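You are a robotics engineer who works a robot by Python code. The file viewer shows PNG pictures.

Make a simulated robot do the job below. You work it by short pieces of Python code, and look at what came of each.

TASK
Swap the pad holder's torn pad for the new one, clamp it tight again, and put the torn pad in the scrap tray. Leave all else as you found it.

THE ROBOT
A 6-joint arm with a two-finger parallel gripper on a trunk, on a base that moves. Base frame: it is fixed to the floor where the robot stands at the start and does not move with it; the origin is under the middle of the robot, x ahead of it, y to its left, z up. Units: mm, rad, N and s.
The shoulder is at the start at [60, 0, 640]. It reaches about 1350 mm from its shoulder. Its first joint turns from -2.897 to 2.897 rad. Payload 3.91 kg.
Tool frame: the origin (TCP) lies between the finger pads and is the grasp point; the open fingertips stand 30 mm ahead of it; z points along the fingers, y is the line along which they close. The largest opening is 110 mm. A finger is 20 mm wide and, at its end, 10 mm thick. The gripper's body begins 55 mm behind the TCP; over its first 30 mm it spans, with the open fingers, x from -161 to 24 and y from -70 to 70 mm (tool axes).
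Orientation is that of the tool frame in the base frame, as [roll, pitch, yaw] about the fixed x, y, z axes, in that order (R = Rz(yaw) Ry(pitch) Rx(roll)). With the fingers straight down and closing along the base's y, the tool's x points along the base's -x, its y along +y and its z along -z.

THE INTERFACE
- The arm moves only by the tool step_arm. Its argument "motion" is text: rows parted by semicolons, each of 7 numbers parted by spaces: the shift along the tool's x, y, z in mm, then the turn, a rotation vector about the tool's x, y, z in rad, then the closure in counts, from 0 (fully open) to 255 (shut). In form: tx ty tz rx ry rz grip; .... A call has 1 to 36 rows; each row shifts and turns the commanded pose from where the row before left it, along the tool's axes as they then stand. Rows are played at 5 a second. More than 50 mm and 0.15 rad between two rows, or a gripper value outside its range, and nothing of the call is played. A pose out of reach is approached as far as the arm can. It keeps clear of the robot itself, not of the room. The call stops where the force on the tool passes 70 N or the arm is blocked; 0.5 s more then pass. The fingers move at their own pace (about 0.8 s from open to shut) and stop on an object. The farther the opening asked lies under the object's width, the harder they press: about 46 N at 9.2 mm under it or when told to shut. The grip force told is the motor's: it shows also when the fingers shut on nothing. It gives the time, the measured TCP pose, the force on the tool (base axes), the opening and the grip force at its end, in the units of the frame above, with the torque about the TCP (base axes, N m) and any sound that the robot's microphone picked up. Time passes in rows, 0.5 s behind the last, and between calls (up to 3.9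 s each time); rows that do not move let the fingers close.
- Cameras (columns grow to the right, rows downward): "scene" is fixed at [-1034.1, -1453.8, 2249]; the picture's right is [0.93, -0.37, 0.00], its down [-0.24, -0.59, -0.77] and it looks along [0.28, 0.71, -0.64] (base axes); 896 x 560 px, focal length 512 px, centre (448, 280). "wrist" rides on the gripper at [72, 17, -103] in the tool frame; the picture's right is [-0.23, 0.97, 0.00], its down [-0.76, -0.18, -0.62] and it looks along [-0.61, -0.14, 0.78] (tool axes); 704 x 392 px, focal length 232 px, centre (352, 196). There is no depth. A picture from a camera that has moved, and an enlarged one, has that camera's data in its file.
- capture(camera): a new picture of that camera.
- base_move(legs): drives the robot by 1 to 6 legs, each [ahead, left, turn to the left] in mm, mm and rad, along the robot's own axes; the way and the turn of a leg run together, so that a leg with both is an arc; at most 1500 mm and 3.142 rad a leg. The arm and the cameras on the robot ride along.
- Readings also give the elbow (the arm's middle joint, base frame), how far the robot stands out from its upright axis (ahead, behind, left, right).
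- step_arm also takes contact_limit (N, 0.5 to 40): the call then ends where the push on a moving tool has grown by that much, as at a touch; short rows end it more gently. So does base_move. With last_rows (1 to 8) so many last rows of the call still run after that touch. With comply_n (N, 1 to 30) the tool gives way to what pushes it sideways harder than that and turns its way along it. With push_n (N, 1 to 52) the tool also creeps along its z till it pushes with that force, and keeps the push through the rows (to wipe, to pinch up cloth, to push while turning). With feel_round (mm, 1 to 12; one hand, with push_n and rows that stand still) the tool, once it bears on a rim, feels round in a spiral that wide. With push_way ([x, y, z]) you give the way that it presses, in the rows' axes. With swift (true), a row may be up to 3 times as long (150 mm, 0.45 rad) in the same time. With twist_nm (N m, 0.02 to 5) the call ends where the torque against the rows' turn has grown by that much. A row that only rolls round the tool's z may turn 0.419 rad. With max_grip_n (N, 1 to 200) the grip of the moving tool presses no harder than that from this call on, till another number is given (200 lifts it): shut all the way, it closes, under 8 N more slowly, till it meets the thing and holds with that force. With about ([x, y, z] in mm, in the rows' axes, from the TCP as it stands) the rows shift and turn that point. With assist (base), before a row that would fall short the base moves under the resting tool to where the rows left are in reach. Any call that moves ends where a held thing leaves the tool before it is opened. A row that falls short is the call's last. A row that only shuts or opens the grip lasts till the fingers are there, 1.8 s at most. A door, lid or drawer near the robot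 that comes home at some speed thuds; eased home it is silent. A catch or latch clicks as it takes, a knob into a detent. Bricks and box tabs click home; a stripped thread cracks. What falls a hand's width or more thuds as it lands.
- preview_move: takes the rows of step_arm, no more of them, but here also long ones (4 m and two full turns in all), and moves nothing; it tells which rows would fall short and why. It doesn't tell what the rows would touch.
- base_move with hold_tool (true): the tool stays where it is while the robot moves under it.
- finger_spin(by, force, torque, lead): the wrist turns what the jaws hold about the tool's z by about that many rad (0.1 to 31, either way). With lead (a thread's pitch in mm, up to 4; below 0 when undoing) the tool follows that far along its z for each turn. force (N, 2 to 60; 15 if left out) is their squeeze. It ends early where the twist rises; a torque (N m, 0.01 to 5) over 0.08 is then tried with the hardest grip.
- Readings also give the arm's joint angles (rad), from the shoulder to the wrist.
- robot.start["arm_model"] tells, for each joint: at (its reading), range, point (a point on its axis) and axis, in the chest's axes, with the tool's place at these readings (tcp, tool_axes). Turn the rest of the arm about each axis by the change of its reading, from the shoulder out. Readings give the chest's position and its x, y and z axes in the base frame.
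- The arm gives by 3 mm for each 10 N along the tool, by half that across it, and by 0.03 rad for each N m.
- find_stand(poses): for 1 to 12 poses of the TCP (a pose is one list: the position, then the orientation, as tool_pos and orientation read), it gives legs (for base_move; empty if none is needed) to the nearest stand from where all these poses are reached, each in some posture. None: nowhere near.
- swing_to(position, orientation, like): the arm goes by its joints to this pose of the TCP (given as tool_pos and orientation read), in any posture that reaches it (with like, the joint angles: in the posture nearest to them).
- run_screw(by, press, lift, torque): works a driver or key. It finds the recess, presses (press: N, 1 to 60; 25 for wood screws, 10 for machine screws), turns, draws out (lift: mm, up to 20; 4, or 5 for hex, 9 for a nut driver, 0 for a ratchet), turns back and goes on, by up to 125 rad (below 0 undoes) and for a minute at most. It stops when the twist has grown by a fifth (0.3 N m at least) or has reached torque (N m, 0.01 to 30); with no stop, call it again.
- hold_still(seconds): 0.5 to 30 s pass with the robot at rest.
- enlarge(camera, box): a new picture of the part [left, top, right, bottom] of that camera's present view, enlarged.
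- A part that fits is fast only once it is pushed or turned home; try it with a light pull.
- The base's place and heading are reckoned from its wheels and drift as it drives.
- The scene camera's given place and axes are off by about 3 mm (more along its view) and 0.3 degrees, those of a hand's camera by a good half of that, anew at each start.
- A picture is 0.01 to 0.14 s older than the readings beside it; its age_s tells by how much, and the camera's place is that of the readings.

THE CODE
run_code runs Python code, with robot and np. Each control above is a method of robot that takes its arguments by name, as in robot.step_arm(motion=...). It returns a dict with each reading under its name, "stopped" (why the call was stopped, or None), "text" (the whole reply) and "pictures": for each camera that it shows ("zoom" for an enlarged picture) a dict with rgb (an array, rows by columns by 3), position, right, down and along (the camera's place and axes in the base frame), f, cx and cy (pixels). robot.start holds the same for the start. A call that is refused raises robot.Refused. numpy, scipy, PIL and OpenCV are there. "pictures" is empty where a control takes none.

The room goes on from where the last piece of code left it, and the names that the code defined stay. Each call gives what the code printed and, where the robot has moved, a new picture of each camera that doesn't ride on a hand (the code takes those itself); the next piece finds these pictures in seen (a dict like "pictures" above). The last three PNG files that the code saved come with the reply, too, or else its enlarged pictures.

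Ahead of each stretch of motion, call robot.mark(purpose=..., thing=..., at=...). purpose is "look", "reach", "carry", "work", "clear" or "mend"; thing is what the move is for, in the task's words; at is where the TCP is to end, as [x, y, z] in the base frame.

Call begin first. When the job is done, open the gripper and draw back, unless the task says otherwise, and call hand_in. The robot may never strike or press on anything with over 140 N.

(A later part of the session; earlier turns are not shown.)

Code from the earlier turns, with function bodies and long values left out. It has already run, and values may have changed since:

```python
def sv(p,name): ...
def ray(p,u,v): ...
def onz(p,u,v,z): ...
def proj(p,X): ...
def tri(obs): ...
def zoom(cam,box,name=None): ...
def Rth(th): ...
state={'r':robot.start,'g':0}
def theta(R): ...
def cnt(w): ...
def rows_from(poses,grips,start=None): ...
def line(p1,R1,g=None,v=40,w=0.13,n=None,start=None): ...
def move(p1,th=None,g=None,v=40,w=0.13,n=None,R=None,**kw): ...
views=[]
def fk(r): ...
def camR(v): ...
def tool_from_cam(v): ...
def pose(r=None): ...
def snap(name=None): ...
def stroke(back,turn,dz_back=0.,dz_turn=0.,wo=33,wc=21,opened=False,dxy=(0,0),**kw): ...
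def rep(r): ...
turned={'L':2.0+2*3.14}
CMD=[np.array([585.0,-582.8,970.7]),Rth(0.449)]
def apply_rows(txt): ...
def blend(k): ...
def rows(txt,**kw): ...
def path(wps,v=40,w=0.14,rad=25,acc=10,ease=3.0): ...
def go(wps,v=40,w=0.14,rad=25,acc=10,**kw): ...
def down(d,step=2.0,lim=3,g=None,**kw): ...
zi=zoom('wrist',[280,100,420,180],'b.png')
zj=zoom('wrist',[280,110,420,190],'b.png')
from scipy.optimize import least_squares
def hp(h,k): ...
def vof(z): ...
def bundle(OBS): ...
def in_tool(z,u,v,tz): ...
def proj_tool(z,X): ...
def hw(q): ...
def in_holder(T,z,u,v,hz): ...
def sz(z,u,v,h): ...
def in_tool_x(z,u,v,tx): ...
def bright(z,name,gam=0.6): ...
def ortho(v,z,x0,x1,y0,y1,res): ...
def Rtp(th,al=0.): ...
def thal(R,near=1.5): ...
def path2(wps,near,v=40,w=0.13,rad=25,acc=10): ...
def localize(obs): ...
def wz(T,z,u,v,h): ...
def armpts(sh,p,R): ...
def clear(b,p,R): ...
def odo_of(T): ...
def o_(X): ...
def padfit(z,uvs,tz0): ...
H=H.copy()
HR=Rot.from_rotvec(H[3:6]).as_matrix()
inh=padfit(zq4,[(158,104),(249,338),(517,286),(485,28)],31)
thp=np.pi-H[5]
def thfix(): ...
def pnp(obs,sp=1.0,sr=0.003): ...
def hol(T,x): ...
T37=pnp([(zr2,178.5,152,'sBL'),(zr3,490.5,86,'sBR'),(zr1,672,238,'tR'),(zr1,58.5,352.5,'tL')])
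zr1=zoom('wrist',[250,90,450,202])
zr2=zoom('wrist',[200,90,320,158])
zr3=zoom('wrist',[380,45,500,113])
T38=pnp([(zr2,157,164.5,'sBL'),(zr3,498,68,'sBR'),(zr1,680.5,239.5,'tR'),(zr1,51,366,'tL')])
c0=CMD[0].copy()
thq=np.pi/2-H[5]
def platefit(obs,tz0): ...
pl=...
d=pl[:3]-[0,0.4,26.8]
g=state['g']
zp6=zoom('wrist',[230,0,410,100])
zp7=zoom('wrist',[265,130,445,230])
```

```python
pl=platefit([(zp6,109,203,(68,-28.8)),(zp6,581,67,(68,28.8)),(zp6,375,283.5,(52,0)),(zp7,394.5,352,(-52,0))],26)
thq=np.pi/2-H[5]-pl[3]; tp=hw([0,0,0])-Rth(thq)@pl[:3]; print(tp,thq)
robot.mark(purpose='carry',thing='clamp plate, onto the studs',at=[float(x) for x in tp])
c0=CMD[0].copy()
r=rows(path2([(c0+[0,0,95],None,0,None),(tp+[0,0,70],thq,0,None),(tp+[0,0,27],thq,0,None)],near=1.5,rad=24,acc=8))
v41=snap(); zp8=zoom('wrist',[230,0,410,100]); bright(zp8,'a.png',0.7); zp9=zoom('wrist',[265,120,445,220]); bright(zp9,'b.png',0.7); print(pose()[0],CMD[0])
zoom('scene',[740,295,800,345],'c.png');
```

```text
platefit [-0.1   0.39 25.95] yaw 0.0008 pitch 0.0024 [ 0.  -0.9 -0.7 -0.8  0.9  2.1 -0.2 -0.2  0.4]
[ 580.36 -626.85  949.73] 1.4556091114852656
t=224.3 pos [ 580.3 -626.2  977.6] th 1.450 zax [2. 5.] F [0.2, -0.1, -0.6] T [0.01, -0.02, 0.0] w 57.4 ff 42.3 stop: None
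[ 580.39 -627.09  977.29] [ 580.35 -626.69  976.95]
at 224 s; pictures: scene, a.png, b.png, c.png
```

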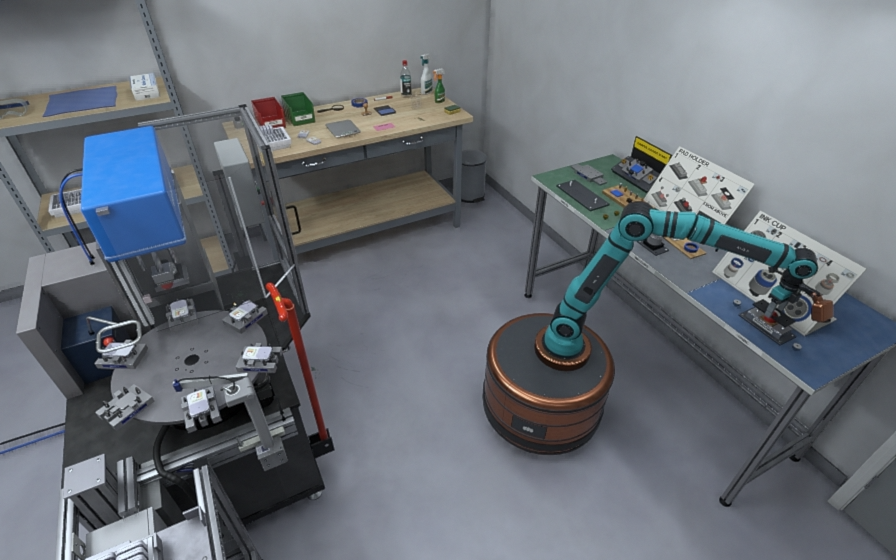

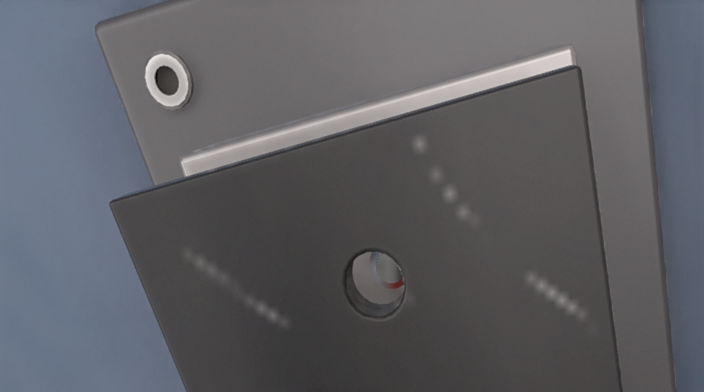

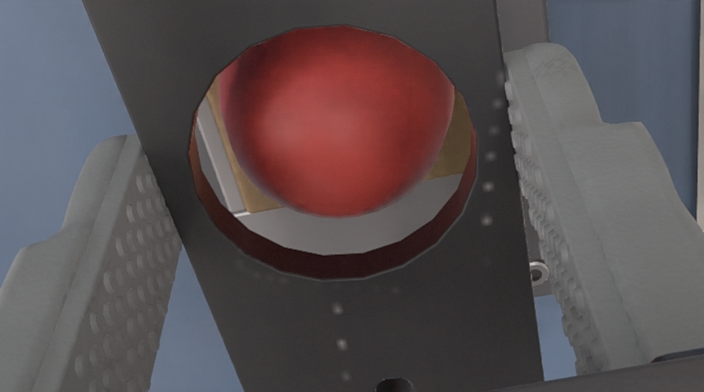

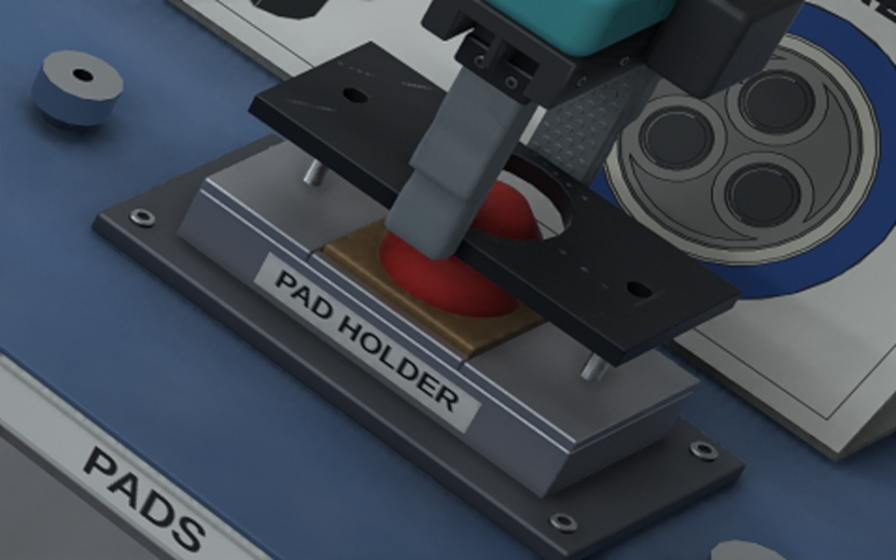

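```python
T41=pnp([(zp8,167,80.5,'sFL'),(zp9,536,274,'sBR')],sp=0.7,sr=0.002)
def plpt(a,b,pl,dz=0):
    c,s_=np.cos(pl[3]),np.sin(pl[3]); return [pl[0]+c*a-s_*b,pl[1]+s_*a+c*b,pl[2]+a*pl[4]+dz]
print('holes',hol(T41,plpt(52,0,pl,8)),hol(T41,plpt(-52,0,pl,8)),'tilt',(HR.T@T41[1][:,2])*1000)
print(proj_tool(zp8,T41[1].T@(hp(H,'tL')-T41[0])))
zs_=zoom('wrist',[305,58,345,88]); bright(zs_,'a.png',0.7); print(proj_tool(zs_,T41[1].T@(hp(H,'tL')-T41[0])))
print(in_holder(T41,zp8,181,158,-12),in_holder(T41,zp8,574,47,-12))
```

```text
pnp res [ 0.3 -0.5 -0.9  0.9 -1.2  0.4  0.7 -0.2  0.1 -1.4]
holes [-0.99 52.37 20.01] [ -0.64 -51.62  20.06] tilt [    1.53     1.93 -1000.  ]
[391.66 267.33]
[419.01 135.16]
[-30.71  69.82 -12.  ] [ 30.69  69.59 -12.  ]
at 224 s; pictures: a.png
```

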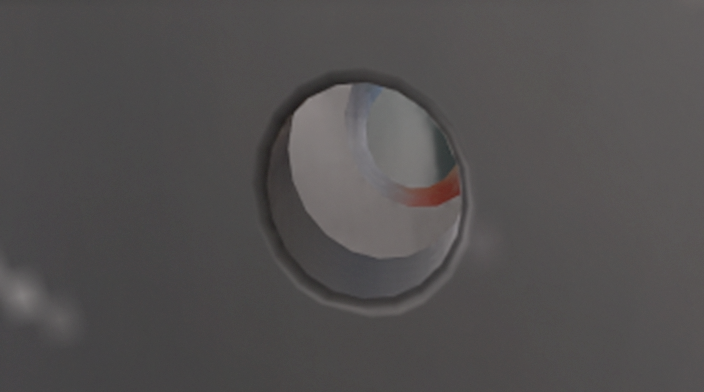

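```python
g=state['g']
r=rows('-0.3 0.7 1.5 0 0 0.003 %d; '%g+'; '.join(['0 0 2 0 0 0 %d'%g]*15),contact_limit=5)
v42=snap(); zp8=zoom('wrist',[230,0,410,100]); bright(zp8,'a.png',0.7); zp9=zoom('wrist',[265,120,445,220]); bright(zp9,'b.png',0.7); print(pose()[0],CMD[0])
zoom('scene',[740,295,800,345],'c.png');
```

```text
t=227.1 pos [ 579.8 -626.8  957.9] th 1.458 zax [-1.  6.] F [2.4, 0.3, -3.5] T [0.04, -0.03, 0.05] w 57.4 ff 42.6 stop: stopped in row 12: the force on the tool changed by as much as was asked; the commanded pose now lies on the row's line, as far along as the tool got
   | stopped in row 12: the force on the tool changed by as much as was asked; the commanded pose now lies on the row's line, as far along as the tool got
[ 580.27 -626.56  958.25] [ 579.8 -626.8  957.9]
at 227 s; pictures: scene, a.png, b.png, c.png
```

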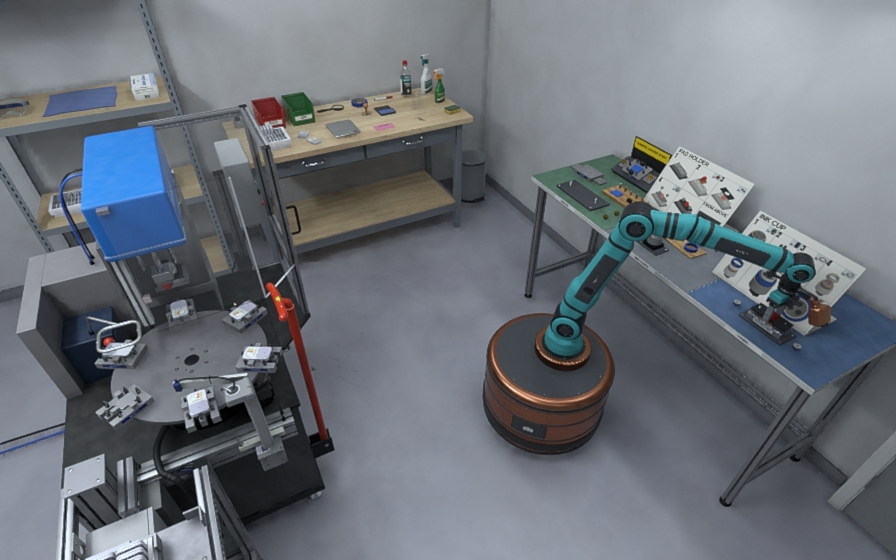

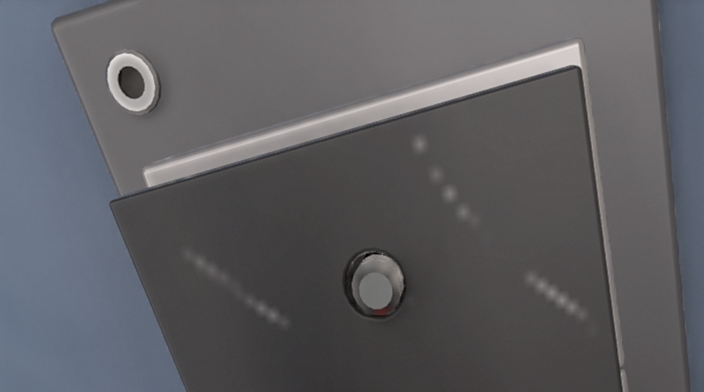

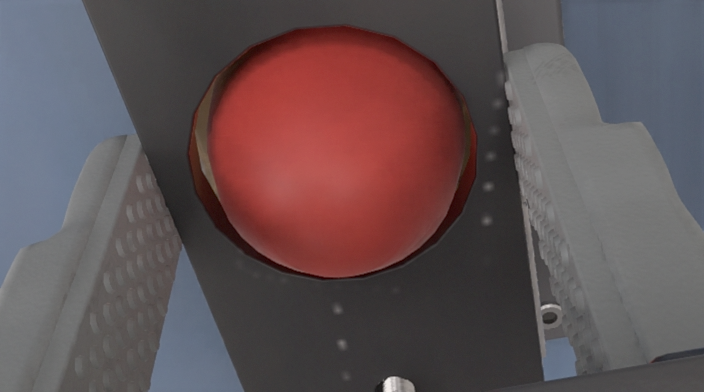

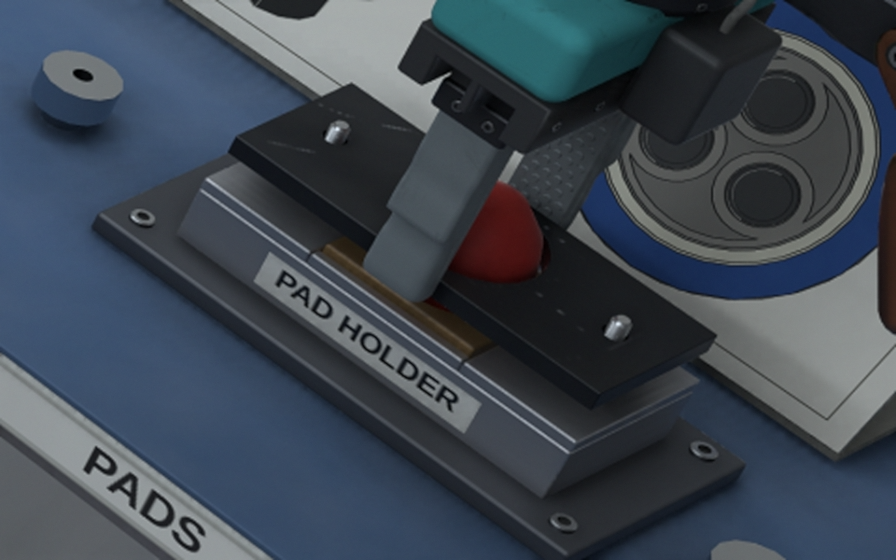

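```python
r=rows('0 0.55 1.0 0 0 -0.003 %d; '%g+'; '.join(['0 0 2 0 0 0 %d'%g]*7),contact_limit=12)
v43=snap(); zp8=zoom('wrist',[230,0,410,100]); bright(zp8,'a.png',0.7); zp9=zoom('wrist',[265,120,445,220]); bright(zp9,'b.png',0.7); print(pose()[0],CMD[0])
zoom('scene',[740,295,800,345],'c.png');
```

```text
t=229.0 pos [ 580.4 -627.7  947.7] th 1.460 zax [-5.  3.] F [0.6, -1.8, 8.8] T [0.0, 0.22, 0.0] w 57.4 ff 42.4 stop: None
[ 580.83 -627.38  949.  ] [ 580.33 -626.65  942.9 ]
at 229 s; pictures: scene, a.png, b.png, c.png
```

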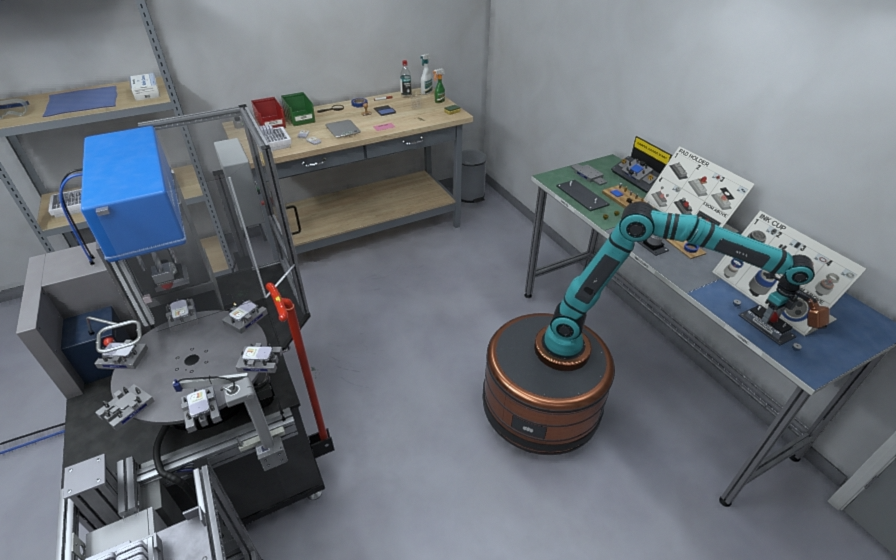

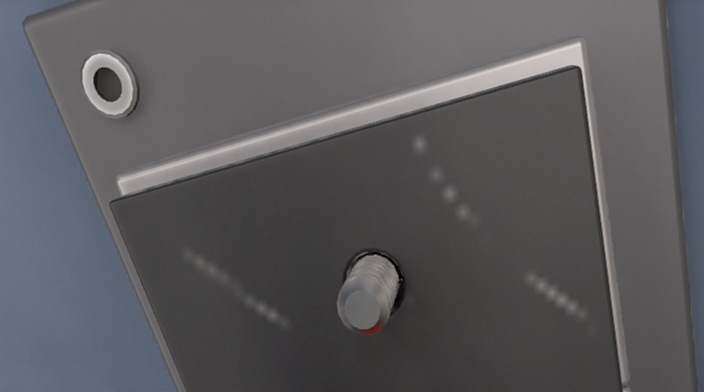

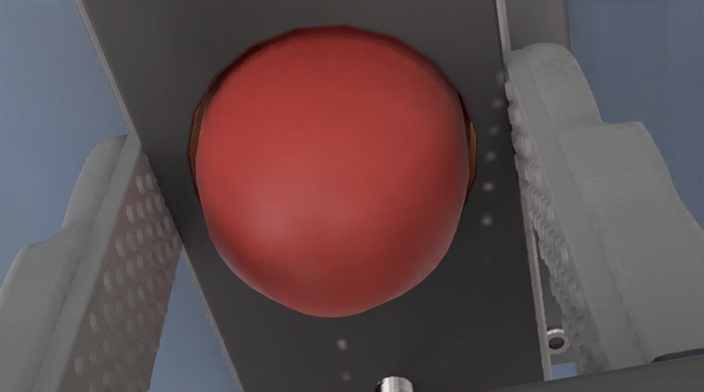

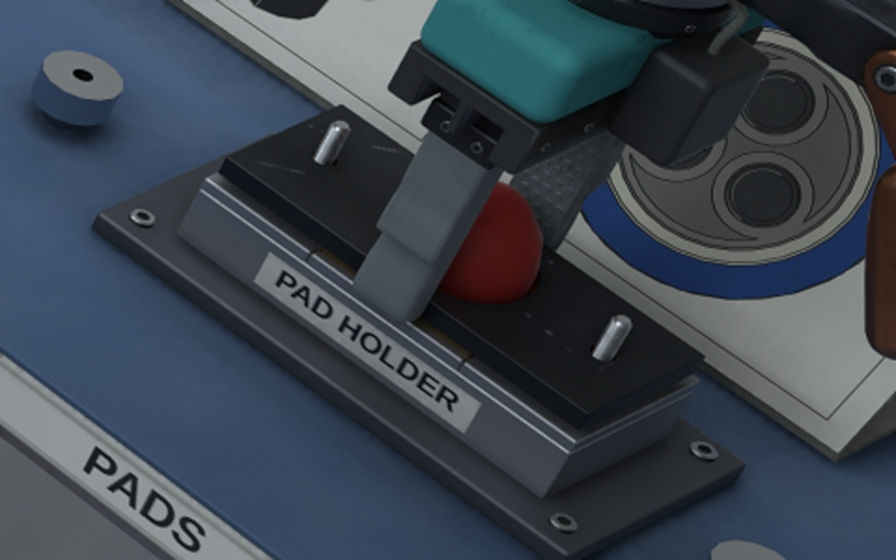

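```python
T43=pnp([(zp8,107,84.5,'sFL'),(zp9,556,341,'sBR'),(zp8,363.5,309,'tL')],sp=0.7,sr=0.002); print('plate',hol(T43,plpt(0,0,pl)))
robot.mark(purpose='clear',thing='clamp plate',at=[580,-627,1000])
rows('0 0 -3 0 0 0 %d; 0 0 0 0 0 0 %d'%(cnt(48),cnt(68))); blend(1.0)
robot.mark(purpose='reach',thing='left thumb nut',at=[560,-495,918])
c0=CMD[0].copy()
r=rows(path2([(c0+[0,0,55],None,0,66),([560.2,-495.5,998],1.456,0,40),([560.2,-495.5,937],1.456,0,40)],near=1.5,rad=20,acc=10))
v44=snap(); zk1=zoom('wrist',[280,100,420,180]); bright(zk1,'a.png',0.7); print(pose()[0],CMD[0])
zoom('scene',[740,295,800,345],'c.png');
```

```text
pnp res [ 0.6 -0.9 -0.1  0.5 -0.6  0.5 -0.8  0.1  1.   0.2 -0.6 -0.9]
plate [-0.26 -0.34 -0.03]
t=230.0 pos [ 580.6 -628.   947.5] th 1.460 zax [ 1. -1.] F [-0.4, 0.0, 0.4] T [0.03, -0.01, 0.0] w 68.2 ff 0.1 stop: None
t=232.4 pos [ 559.8 -495.9  937.2] th 1.454 zax [-2. -0.] F [0.4, -0.5, -0.4] T [-0.01, 0.03, 0.03] w 40.7 ff 0.1 stop: None
[ 559.18 -495.51  937.73] [ 560.1  -495.6   937.05]
at 232 s; pictures: scene, a.png, c.png
```

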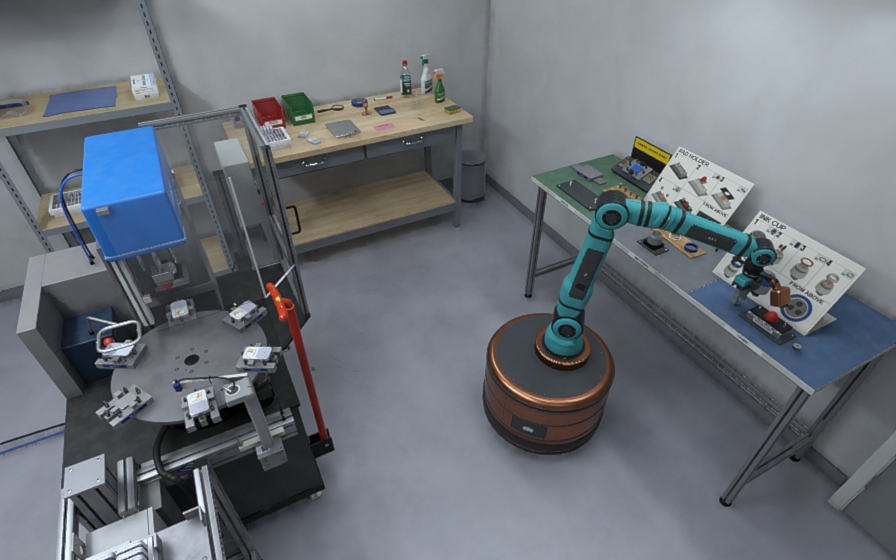

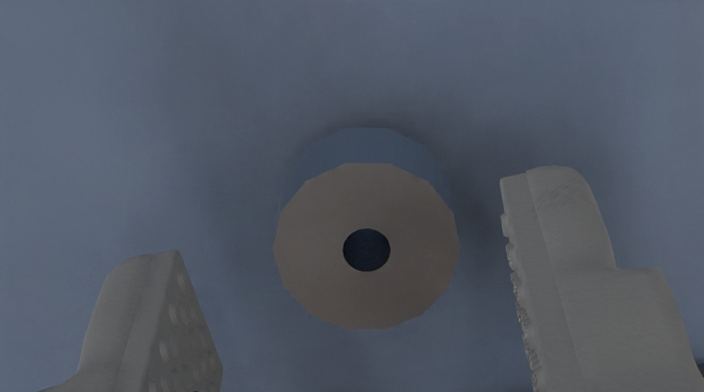

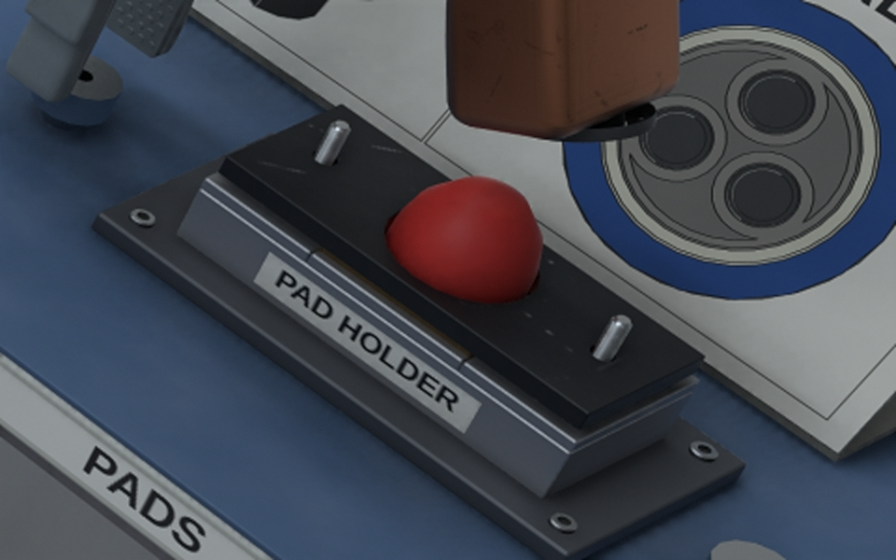

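```python
for tz in (38,39,40,41): print(in_tool(zk1,366.5,250,tz),np.linalg.norm(in_tool(zk1,273,248,tz)-in_tool(zk1,460,250,tz)))
print(np.linalg.norm(in_tool(zj,244,281,19.8)-in_tool(zj,452,264,19.8)), np.linalg.norm(in_tool(zi,258,251,42.9)-in_tool(zi,442,237,42.9)))
d=in_tool(zk1,366.5,250,40)-[0,0.45,20.5]; print(d)
g=state['g']
r=rows('%.2f %.2f %.2f 0 0 0 %d; 0 0 %.2f 0 0 0 %d; 0 0 %.2f 0 0 0 %d'%(d[0],d[1],d[2]*0.35,g,d[2]*0.4,cnt(37),d[2]*0.25,cnt(34)))
v45=snap(); zk2=zoom('wrist',[280,110,420,190]); bright(zk2,'a.png',0.7); print(pose()[0],CMD[0])
```

```text
[ 0.96  2.47 38.  ] 25.540979537119984
[ 0.46  2.36 39.  ] 25.722918615961024
[-0.05  2.24 40.  ] 25.904857694802057
[-0.56  2.13 41.  ] 26.086796773643083
25.989372862519197 26.031083116950793
[-0.05  1.79 19.5 ]
t=233.5 pos [ 562.2 -495.5  917.1] th 1.454 zax [-2.  2.] F [1.1, 0.2, 0.2] T [0.0, -0.03, -0.02] w 33.9 ff 0.0 stop: None
[ 562.18 -494.69  917.22] [ 561.96 -495.46  917.44]
at 234 s; pictures: scene, a.png
```

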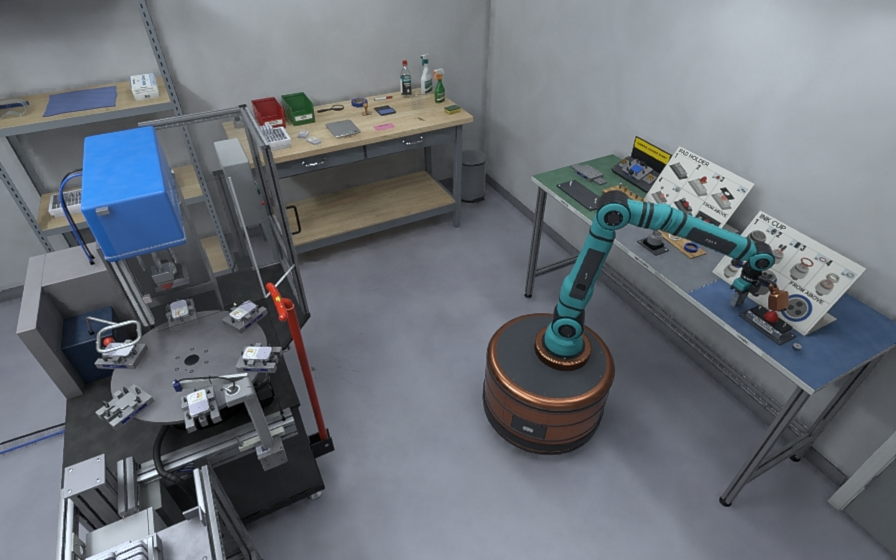

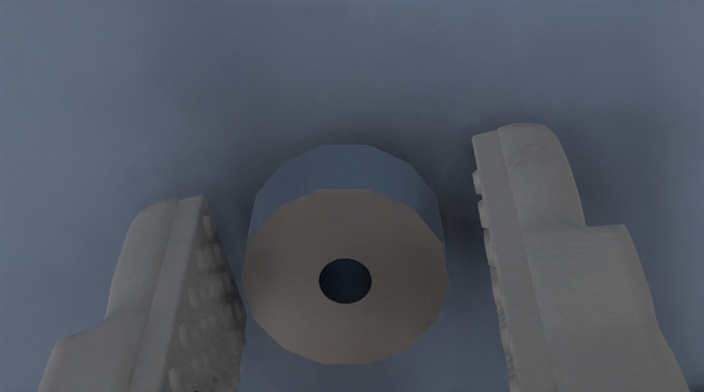

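```python
r=rows('-0.2 -0.7 0 0 0 0 %d; 0 0 0 0 0 0 %d'%(cnt(34),cnt(18)))
sL=hp(H,'tL'); print(sL)
robot.mark(purpose='carry',thing='left thumb nut, onto its stud',at=[float(sL[0]),float(sL[1]),968])
c0=CMD[0].copy()
if r['finger_force']>10 and r['width']>21:
    r=rows(path2([(c0+[0,0,80],1.35,0,None),([sL[0],sL[1],1000],0.55,0,None),([sL[0],sL[1],984],0.45,0,None)],near=1.5,rad=20,acc=8))
    v46=snap('c.png'); zk3=zoom('wrist',[280,100,420,190]); bright(zk3,'a.png',0.7); zk4=zoom('wrist',[280,30,420,110]); bright(zk4,'b.png',0.7); zk5=zoom('wrist',[195,140,335,220]); bright(zk5,'c.png',0.7); print(pose()[0],CMD[0])
```

```text
t=234.2 pos [ 560.4 -496.   916.1] th 1.454 zax [-2.  2.] F [0.3, -0.2, 0.6] T [0.01, -0.04, -0.01] w 24.7 ff 30.8 stop: None
[ 574.85 -575.28  938.86]
t=237.2 pos [ 574.3 -575.2  983.1] th 0.450 zax [ 2. -4.] F [0.4, -0.3, -0.7] T [-0.01, 0.04, 0.01] w 24.7 ff 31.0 stop: None
[ 573.8  -574.91  984.46] [ 574.71 -575.26  983.78]
at 237 s; pictures: scene, a.png, b.png, c.png
```

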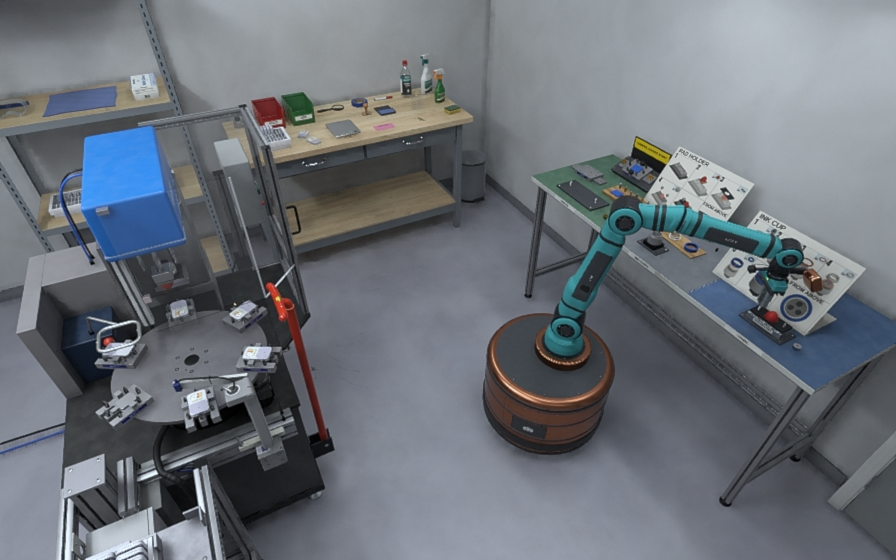

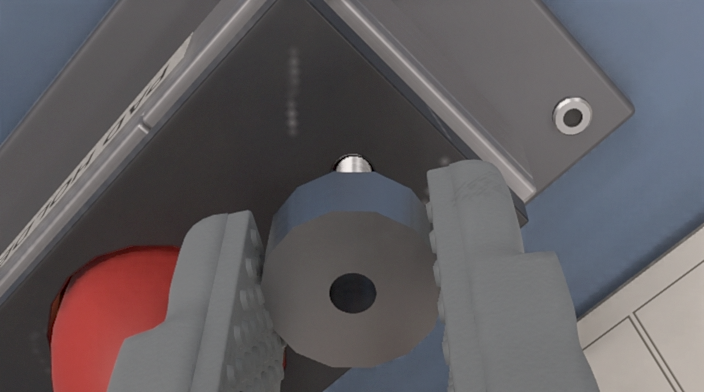

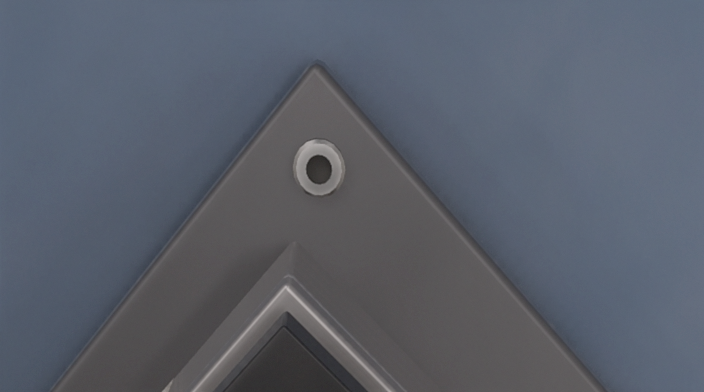

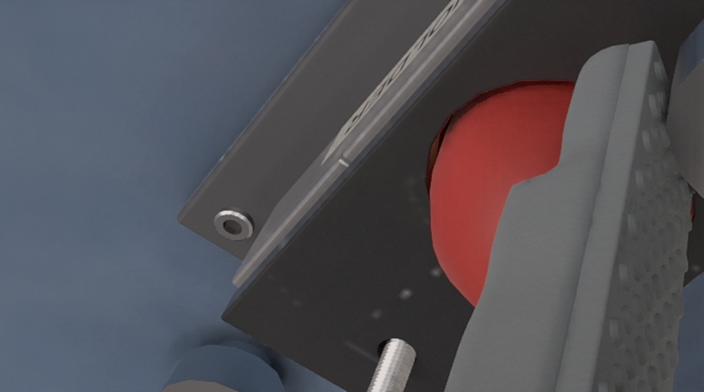

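```python
T46=pnp([(zk3,573,117.5,'sBL'),(zk4,319,169.5,'sFL'),(zk5,232.5,227,'sFR')],sp=0.8,sr=0.002)
for tz in (19.5,20,20.5,21):
    n_=in_tool(zk3,353,293,tz); print(n_, 'stud in tool',T46[1].T@(hp(H,'tL')-T46[0]))
print('tilt',(HR.T@T46[1][:,2])*1000, proj_tool(zk3,T46[1].T@(hw([0,52,0])-T46[0])))
```

```text
pnp res [ 0.6  1.1 -0.1 -0.4 -0.4 -0.6 -0.7  0.9  1.   0.6 -0.1 -1.3]
[ 0.02  0.47 19.5 ] stud in tool [-1.8  -0.18 46.37]
[-0.27  0.39 20.  ] stud in tool [-1.8  -0.18 46.37]
[-0.57  0.32 20.5 ] stud in tool [-1.8  -0.18 46.37]
[-0.87  0.25 21.  ] stud in tool [-1.8  -0.18 46.37]
tilt [   2.74   -4.86 -999.98] [353.13 175.94]
at 237 s; pictures: none, as the robot has not moved
```

```python
from scipy import ndimage as ndi
def find_screw(k,T):
    X=T[1].T@(hp(H,k)-T[0]); c=proj_tool(views[-1],X)
    if not(12<c[0]<692 and 10<c[1]<380): return None
    l=int(np.clip(c[0]-56,0,704-112)); t=int(np.clip(c[1]-31,0,392-62))
    z=zoom('wrist',[l,t,l+112,t+62]); G=ndi.gaussian_filter(z['rgb'].astype(float).mean(2),0.8)
    a=np.linspace(0,2*np.pi,48,endpoint=False)
    ring=lambda r_: np.array([proj_tool(z,T[1].T@(hp(H,k)+[r_*np.cos(t_),r_*np.sin(t_),0]-T[0])) for t_ in a])
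    c=proj_tool(z,X); Ri,Ro=ring(1.65)-c,ring(2.35)-c; Rii,Roo=ring(1.0)-c,ring(3.0)-c
    def sc(U,V):
        f=lambda Q: np.log(10+ndi.map_coordinates(G,[V[...,None]+Q[:,1]-0.5,U[...,None]+Q[:,0]-0.5],order=1,mode='nearest'))
        return (f(Ro)-f(Ri)).mean(-1)+0.3*(f(Roo)-f(Rii)).mean(-1)
    for span,st in ((30,1.0),(1.5,0.1)):
        U,V=np.meshgrid(c[0]+np.arange(-span,span+st,st),c[1]+np.arange(-span,span+st,st)); S_=sc(U,V); i=np.argmax(S_); c=np.array([U.flat[i],V.flat[i]])
    return (z,c[0],c[1],k) if S_.max()>0.3 else None
def auto(keys):
    T=pose(); obs=[o for o in (find_screw(k,T) for k in keys) if o]; print([o[3] for o in obs])
    return pnp(obs,sp=0.8,sr=0.002)
T=auto(['sBL','sFL','sFR']); print('stud in tool',T[1].T@(hp(H,'tL')-T[0]))
g=state['g']
r=rows('-1.1 -0.4 4 0 0 0 %d'%g)
snap(); T=auto(['sBL','sFL','sFR']); print('stud in tool',T[1].T@(hp(H,'tL')-T[0]),CMD[0]); bright(zoom('wrist',[280,100,420,190]),'a.png',0.7); zoom('scene',[742,295,782,325],'b.png');
```

```text
['sBL', 'sFL', 'sFR']
pnp res [ 0.8  0.7 -0.4 -0.1 -0.4 -0.7 -0.7  0.8  1.   0.8 -0.1 -1.4]
stud in tool [-1.79 -0.17 46.38]
t=238.0 pos [ 574.4 -575.1  980.4] th 0.450 zax [ 2. -4.] F [-0.3, 0.2, -0.2] T [0.0, -0.01, 0.01] w 24.7 ff 30.9 stop: None
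['sBL', 'sFL', 'sFR']
pnp res [ 0.4  0.6 -0.3  0.1 -0.2 -0.8  0.  -0.5 -0.1  0.7 -0.2 -1.2]
stud in tool [-0.28  0.11 41.42] [ 575.25 -575.85  979.93]
at 238 s; pictures: scene, a.png, b.png
```

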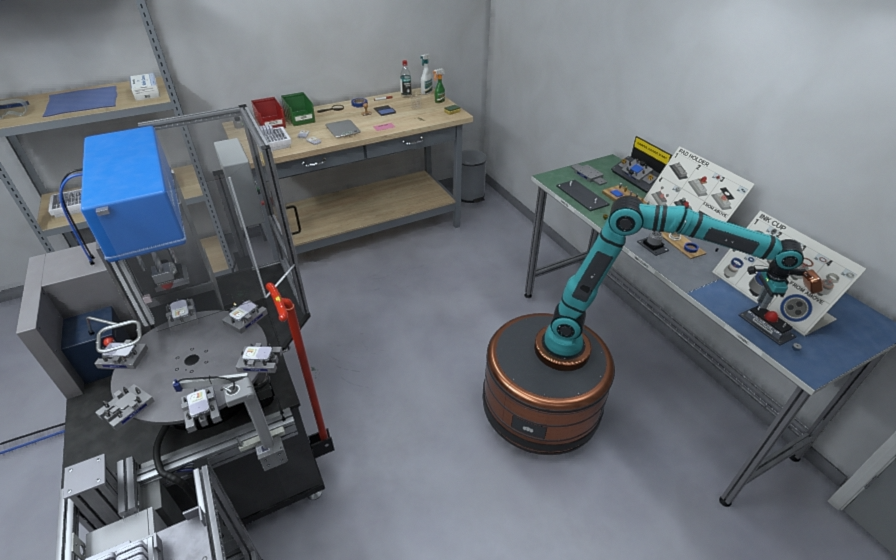

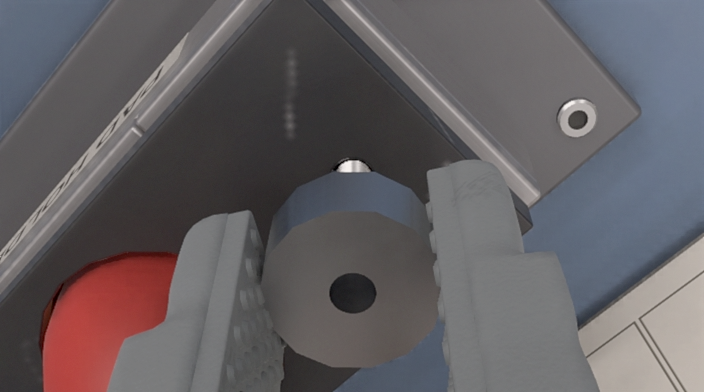

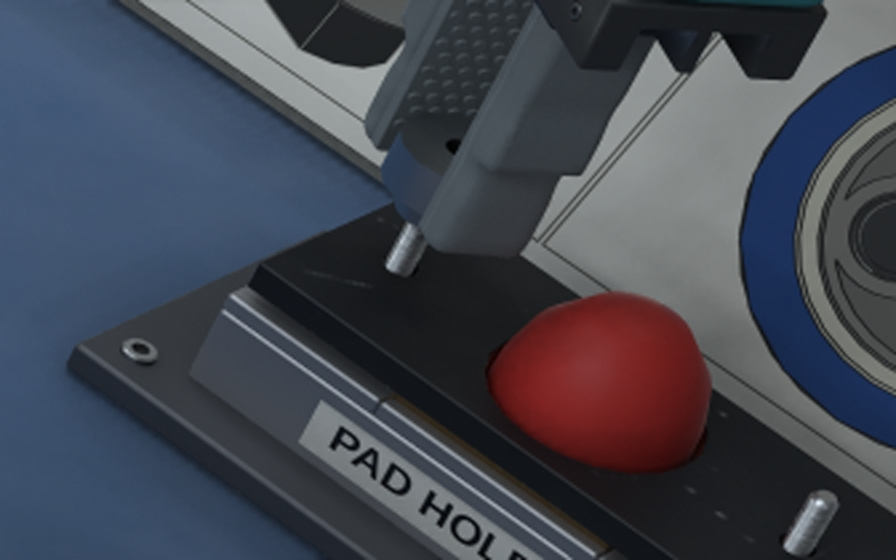

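```python
r=rows('-0.1 -0.2 1.5 0 0 0 %d; '%g+'; '.join(['0 0 1.8 0 0 0 %d'%g]*8),contact_limit=4)
snap(); T=auto(['sBL','sFL','sFR']); print('stud in tool',T[1].T@(hp(H,'tL')-T[0]),CMD[0]); bright(zoom('wrist',[280,110,420,190]),'a.png',0.7); zoom('scene',[742,295,782,325],'b.png');
```

```text
t=240.4 pos [ 575.7 -574.   967. ] th 0.452 zax [ 0. -6.] F [-1.4, -2.3, -0.2] T [-0.08, 0.04, 0.02] w 24.6 ff 30.2 stop: stopped in row 9: the force on the tool changed by as much as was asked; the commanded pose now lies on the row's line, as far along as the tool got
   | stopped in row 9: the force on the tool changed by as much as was asked; the commanded pose now lies on the row's line, as far along as the tool got
['sBL', 'sFL', 'sFR']
pnp res [ 0.7  0.7 -0.7  0.  -0.1 -0.9 -1.1 -1.  -0.   0.9 -0.1 -0.9]
stud in tool [ 0.03  0.16 28.43] [ 575.7 -574.   967. ]
at 240 s; pictures: scene, a.png, b.png
```

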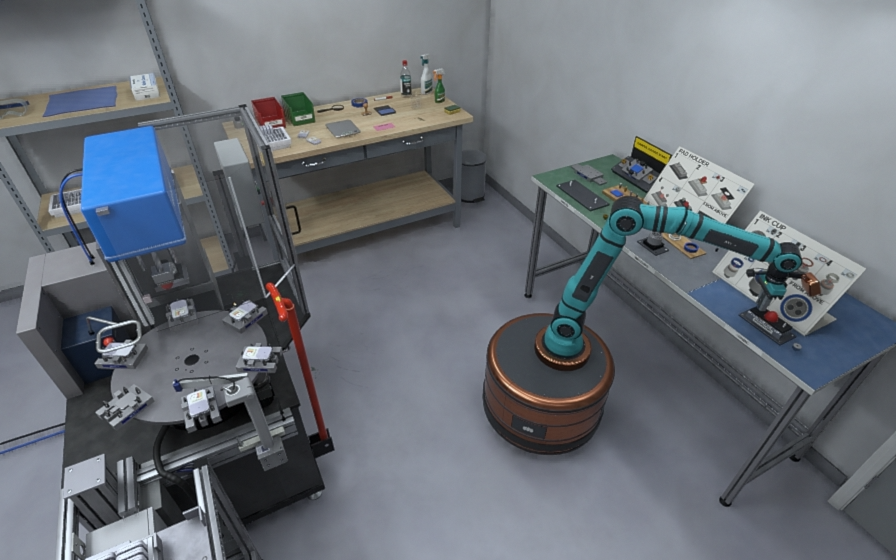

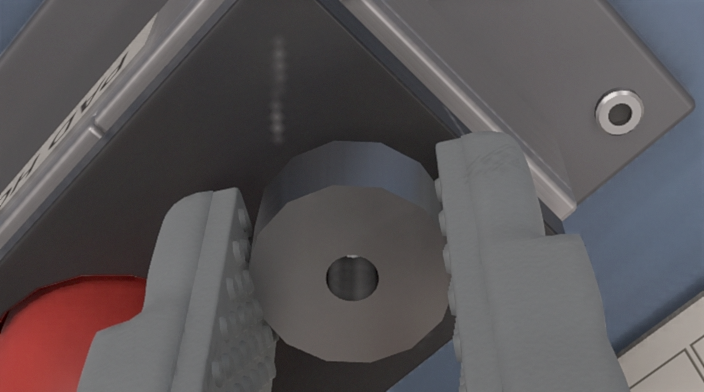

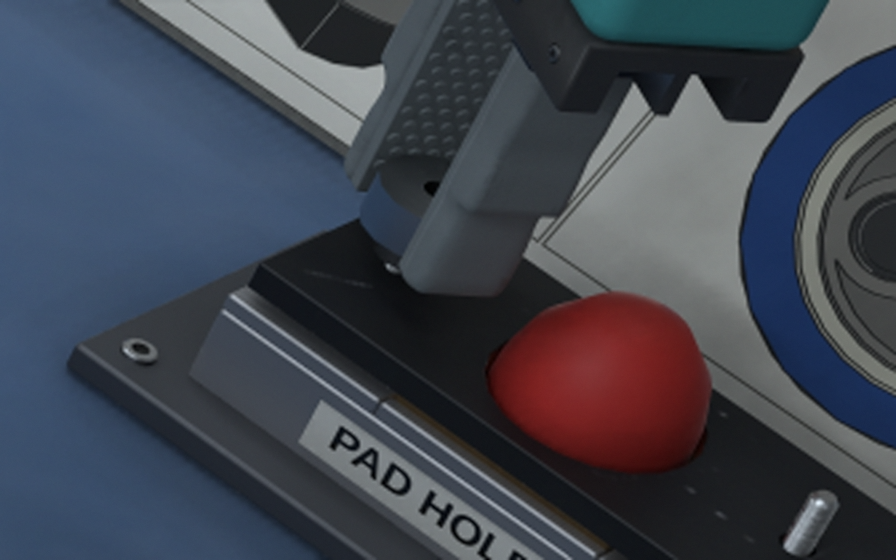

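```python
robot.mark(purpose='work',thing='left thumb nut, screwed on',at=[float(sL[0]),float(sL[1]),964])
r=rows('; '.join(['0 0 %.3f 0 0 0.3875 %d'%(1.0 if i==0 else 0.1,g) for i in range(8)]),twist_nm=0.3); turned['L']=3.1
print(r['joint angles'])
snap(); bright(zoom('wrist',[280,110,420,190]),'a.png',0.7)
T=auto(['sBL','sFL','sBR']); print('stud in tool',T[1].T@(hp(H,'tL')-T[0]),CMD[0])
```

```text
t=242.6 pos [ 575.3 -573.9  966.5] th 3.548 zax [-5.  1.] F [-5.5, 0.1, 0.9] T [-0.02, 0.05, 0.05] w 24.6 ff 30.2 stop: None
[0.726, 0.138, 0.0, 1.602, -0.003, 1.401, 2.834]
['sBL']
pnp res [ 0.3 -0.  -1.3 -1.3 -0.3 -0.3  0.3 -0. ]
stud in tool [ 0.26  0.59 27.86] [ 575.7  -574.01  965.3 ]
at 243 s; pictures: scene, a.png
```

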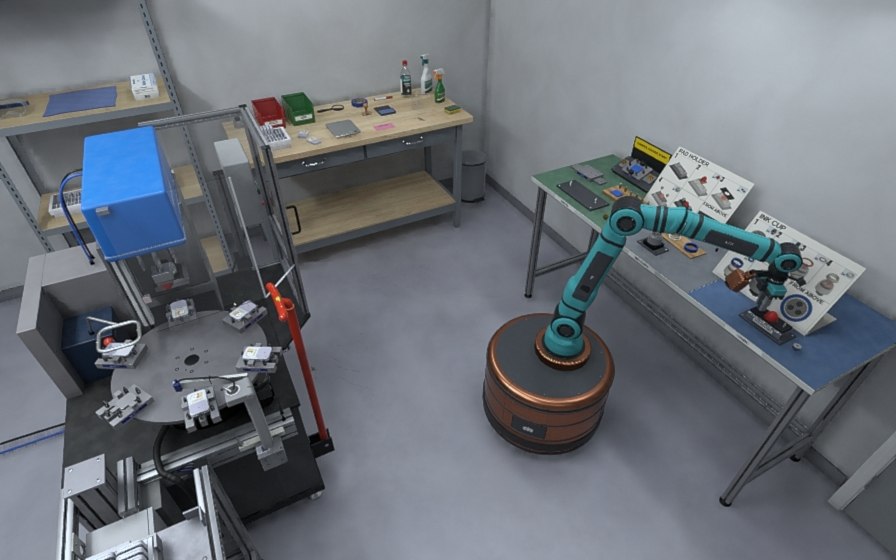

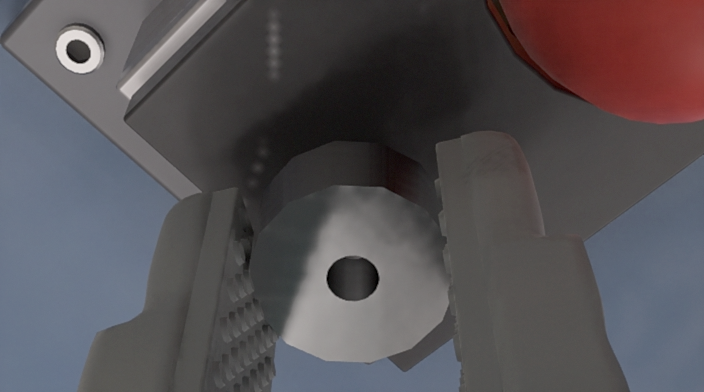

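```python
def holepic(name):
    z=zoom('wrist',[330,155,370,178]); bright(z,name,0.6); return z
for i in range(3):
    r=stroke(-3.1,3.1,-0.5,1.0,wc=18.5,dxy=(-0.6,-0.3) if i==0 else (0,0),twist_nm=0.3); turned['L']+=3.1
    if r['stopped']: break
snap(); bright(zoom('wrist',[280,110,420,190]),'a.png',0.7); holepic('b.png'); print(turned,CMD[0])
zoom('scene',[742,295,792,335],'c.png');
```

```text
t=248.5 pos [ 576.5 -576.   966.2] th 3.543 zax [ 4. -2.] F [5.9, 1.2, 1.3] T [0.04, -0.02, 0.04] w 24.7 ff 28.6 stop: None
t=254.0 pos [ 574.4 -575.3  964.6] th 3.549 zax [ 2. -7.] F [3.4, 1.1, 3.9] T [0.03, -0.06, 0.0] w 24.2 ff 27.5 stop: None
t=260.1 pos [ 574.4 -575.4  964.2] th 3.553 zax [ 1. -1.] F [-0.4, 3.6, 0.3] T [-0.01, -0.04, 0.0] w 24.3 ff 28.0 stop: None
{'L': 12.4, 'R': 28.26} [ 575.1  -574.32  963.79]
at 260 s; pictures: scene, a.png, b.png, c.png
```

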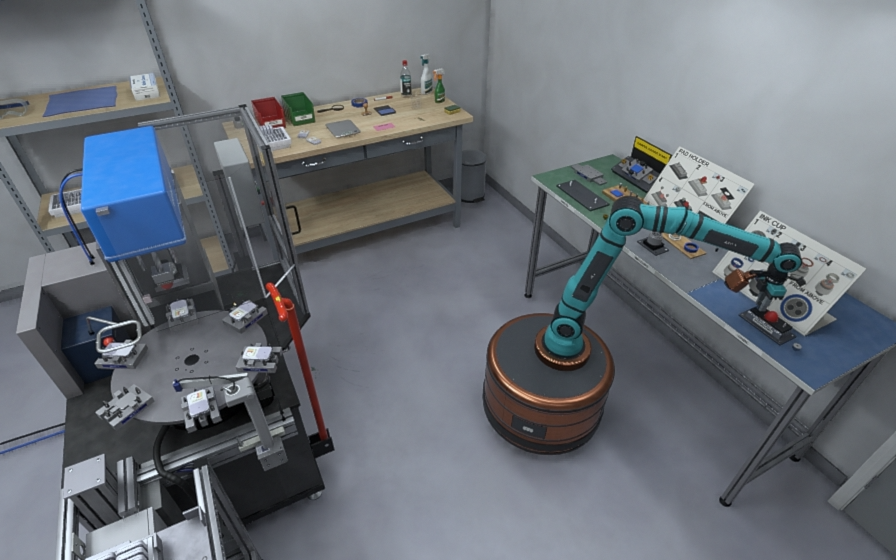

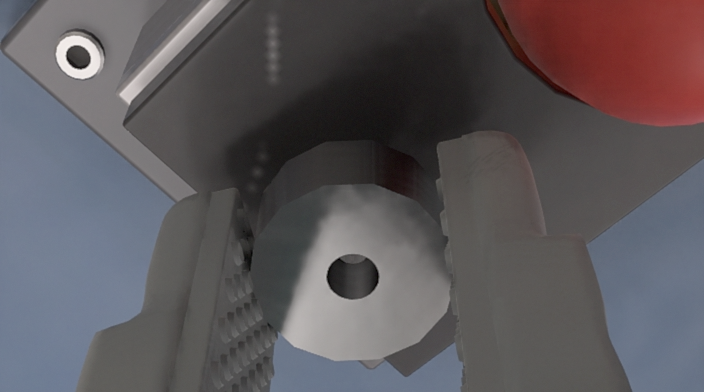

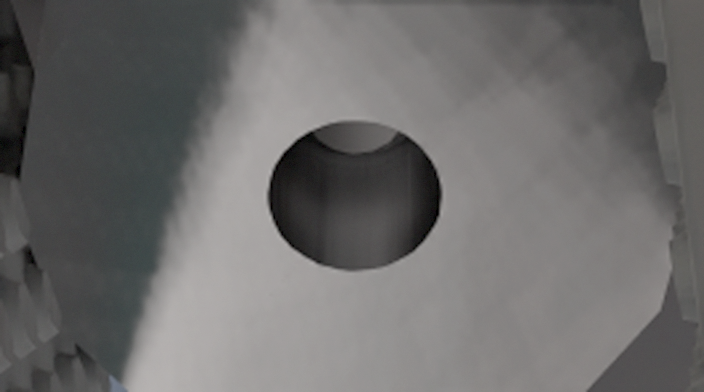

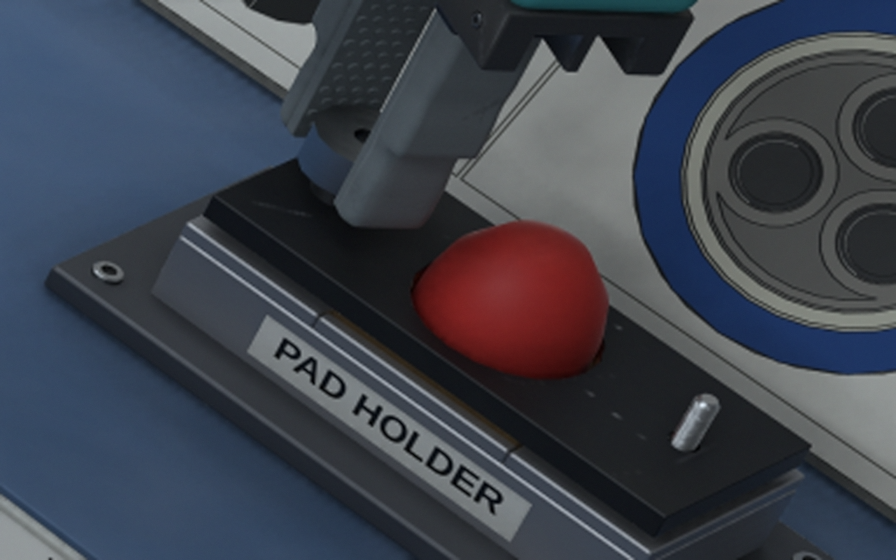

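```python
for i in range(3):
    r=stroke(-3.1,3.1,0,0.5,wc=18.5,twist_nm=0.25); turned['L']+=3.1
    if r['stopped']: break
snap(); bright(zoom('wrist',[280,110,420,190]),'a.png',0.7); holepic('b.png'); print(turned,CMD[0])
zoom('scene',[742,295,792,335],'c.png');
```

```text
t=265.1 pos [ 575.5 -575.5  964.9] th 3.549 zax [ 1. -3.] F [0.0, 4.2, 0.7] T [-0.02, -0.02, -0.02] w 25.0 ff 27.5 stop: None
t=270.1 pos [ 575.3 -575.8  962.8] th 3.543 zax [ 3. -4.] F [0.0, 3.1, 0.7] T [-0.02, -0.03, 0.01] w 25.0 ff 27.7 stop: None
t=275.1 pos [ 576.4 -575.3  962.9] th 3.543 zax [ 4. -2.] F [7.1, 0.7, 1.0] T [-0.1, -0.19, 0.02] w 25.0 ff 27.4 stop: None
{'L': 21.700000000000003, 'R': 28.26} [ 575.1  -574.33  962.3 ]
at 275 s; pictures: scene, a.png, b.png, c.png
```

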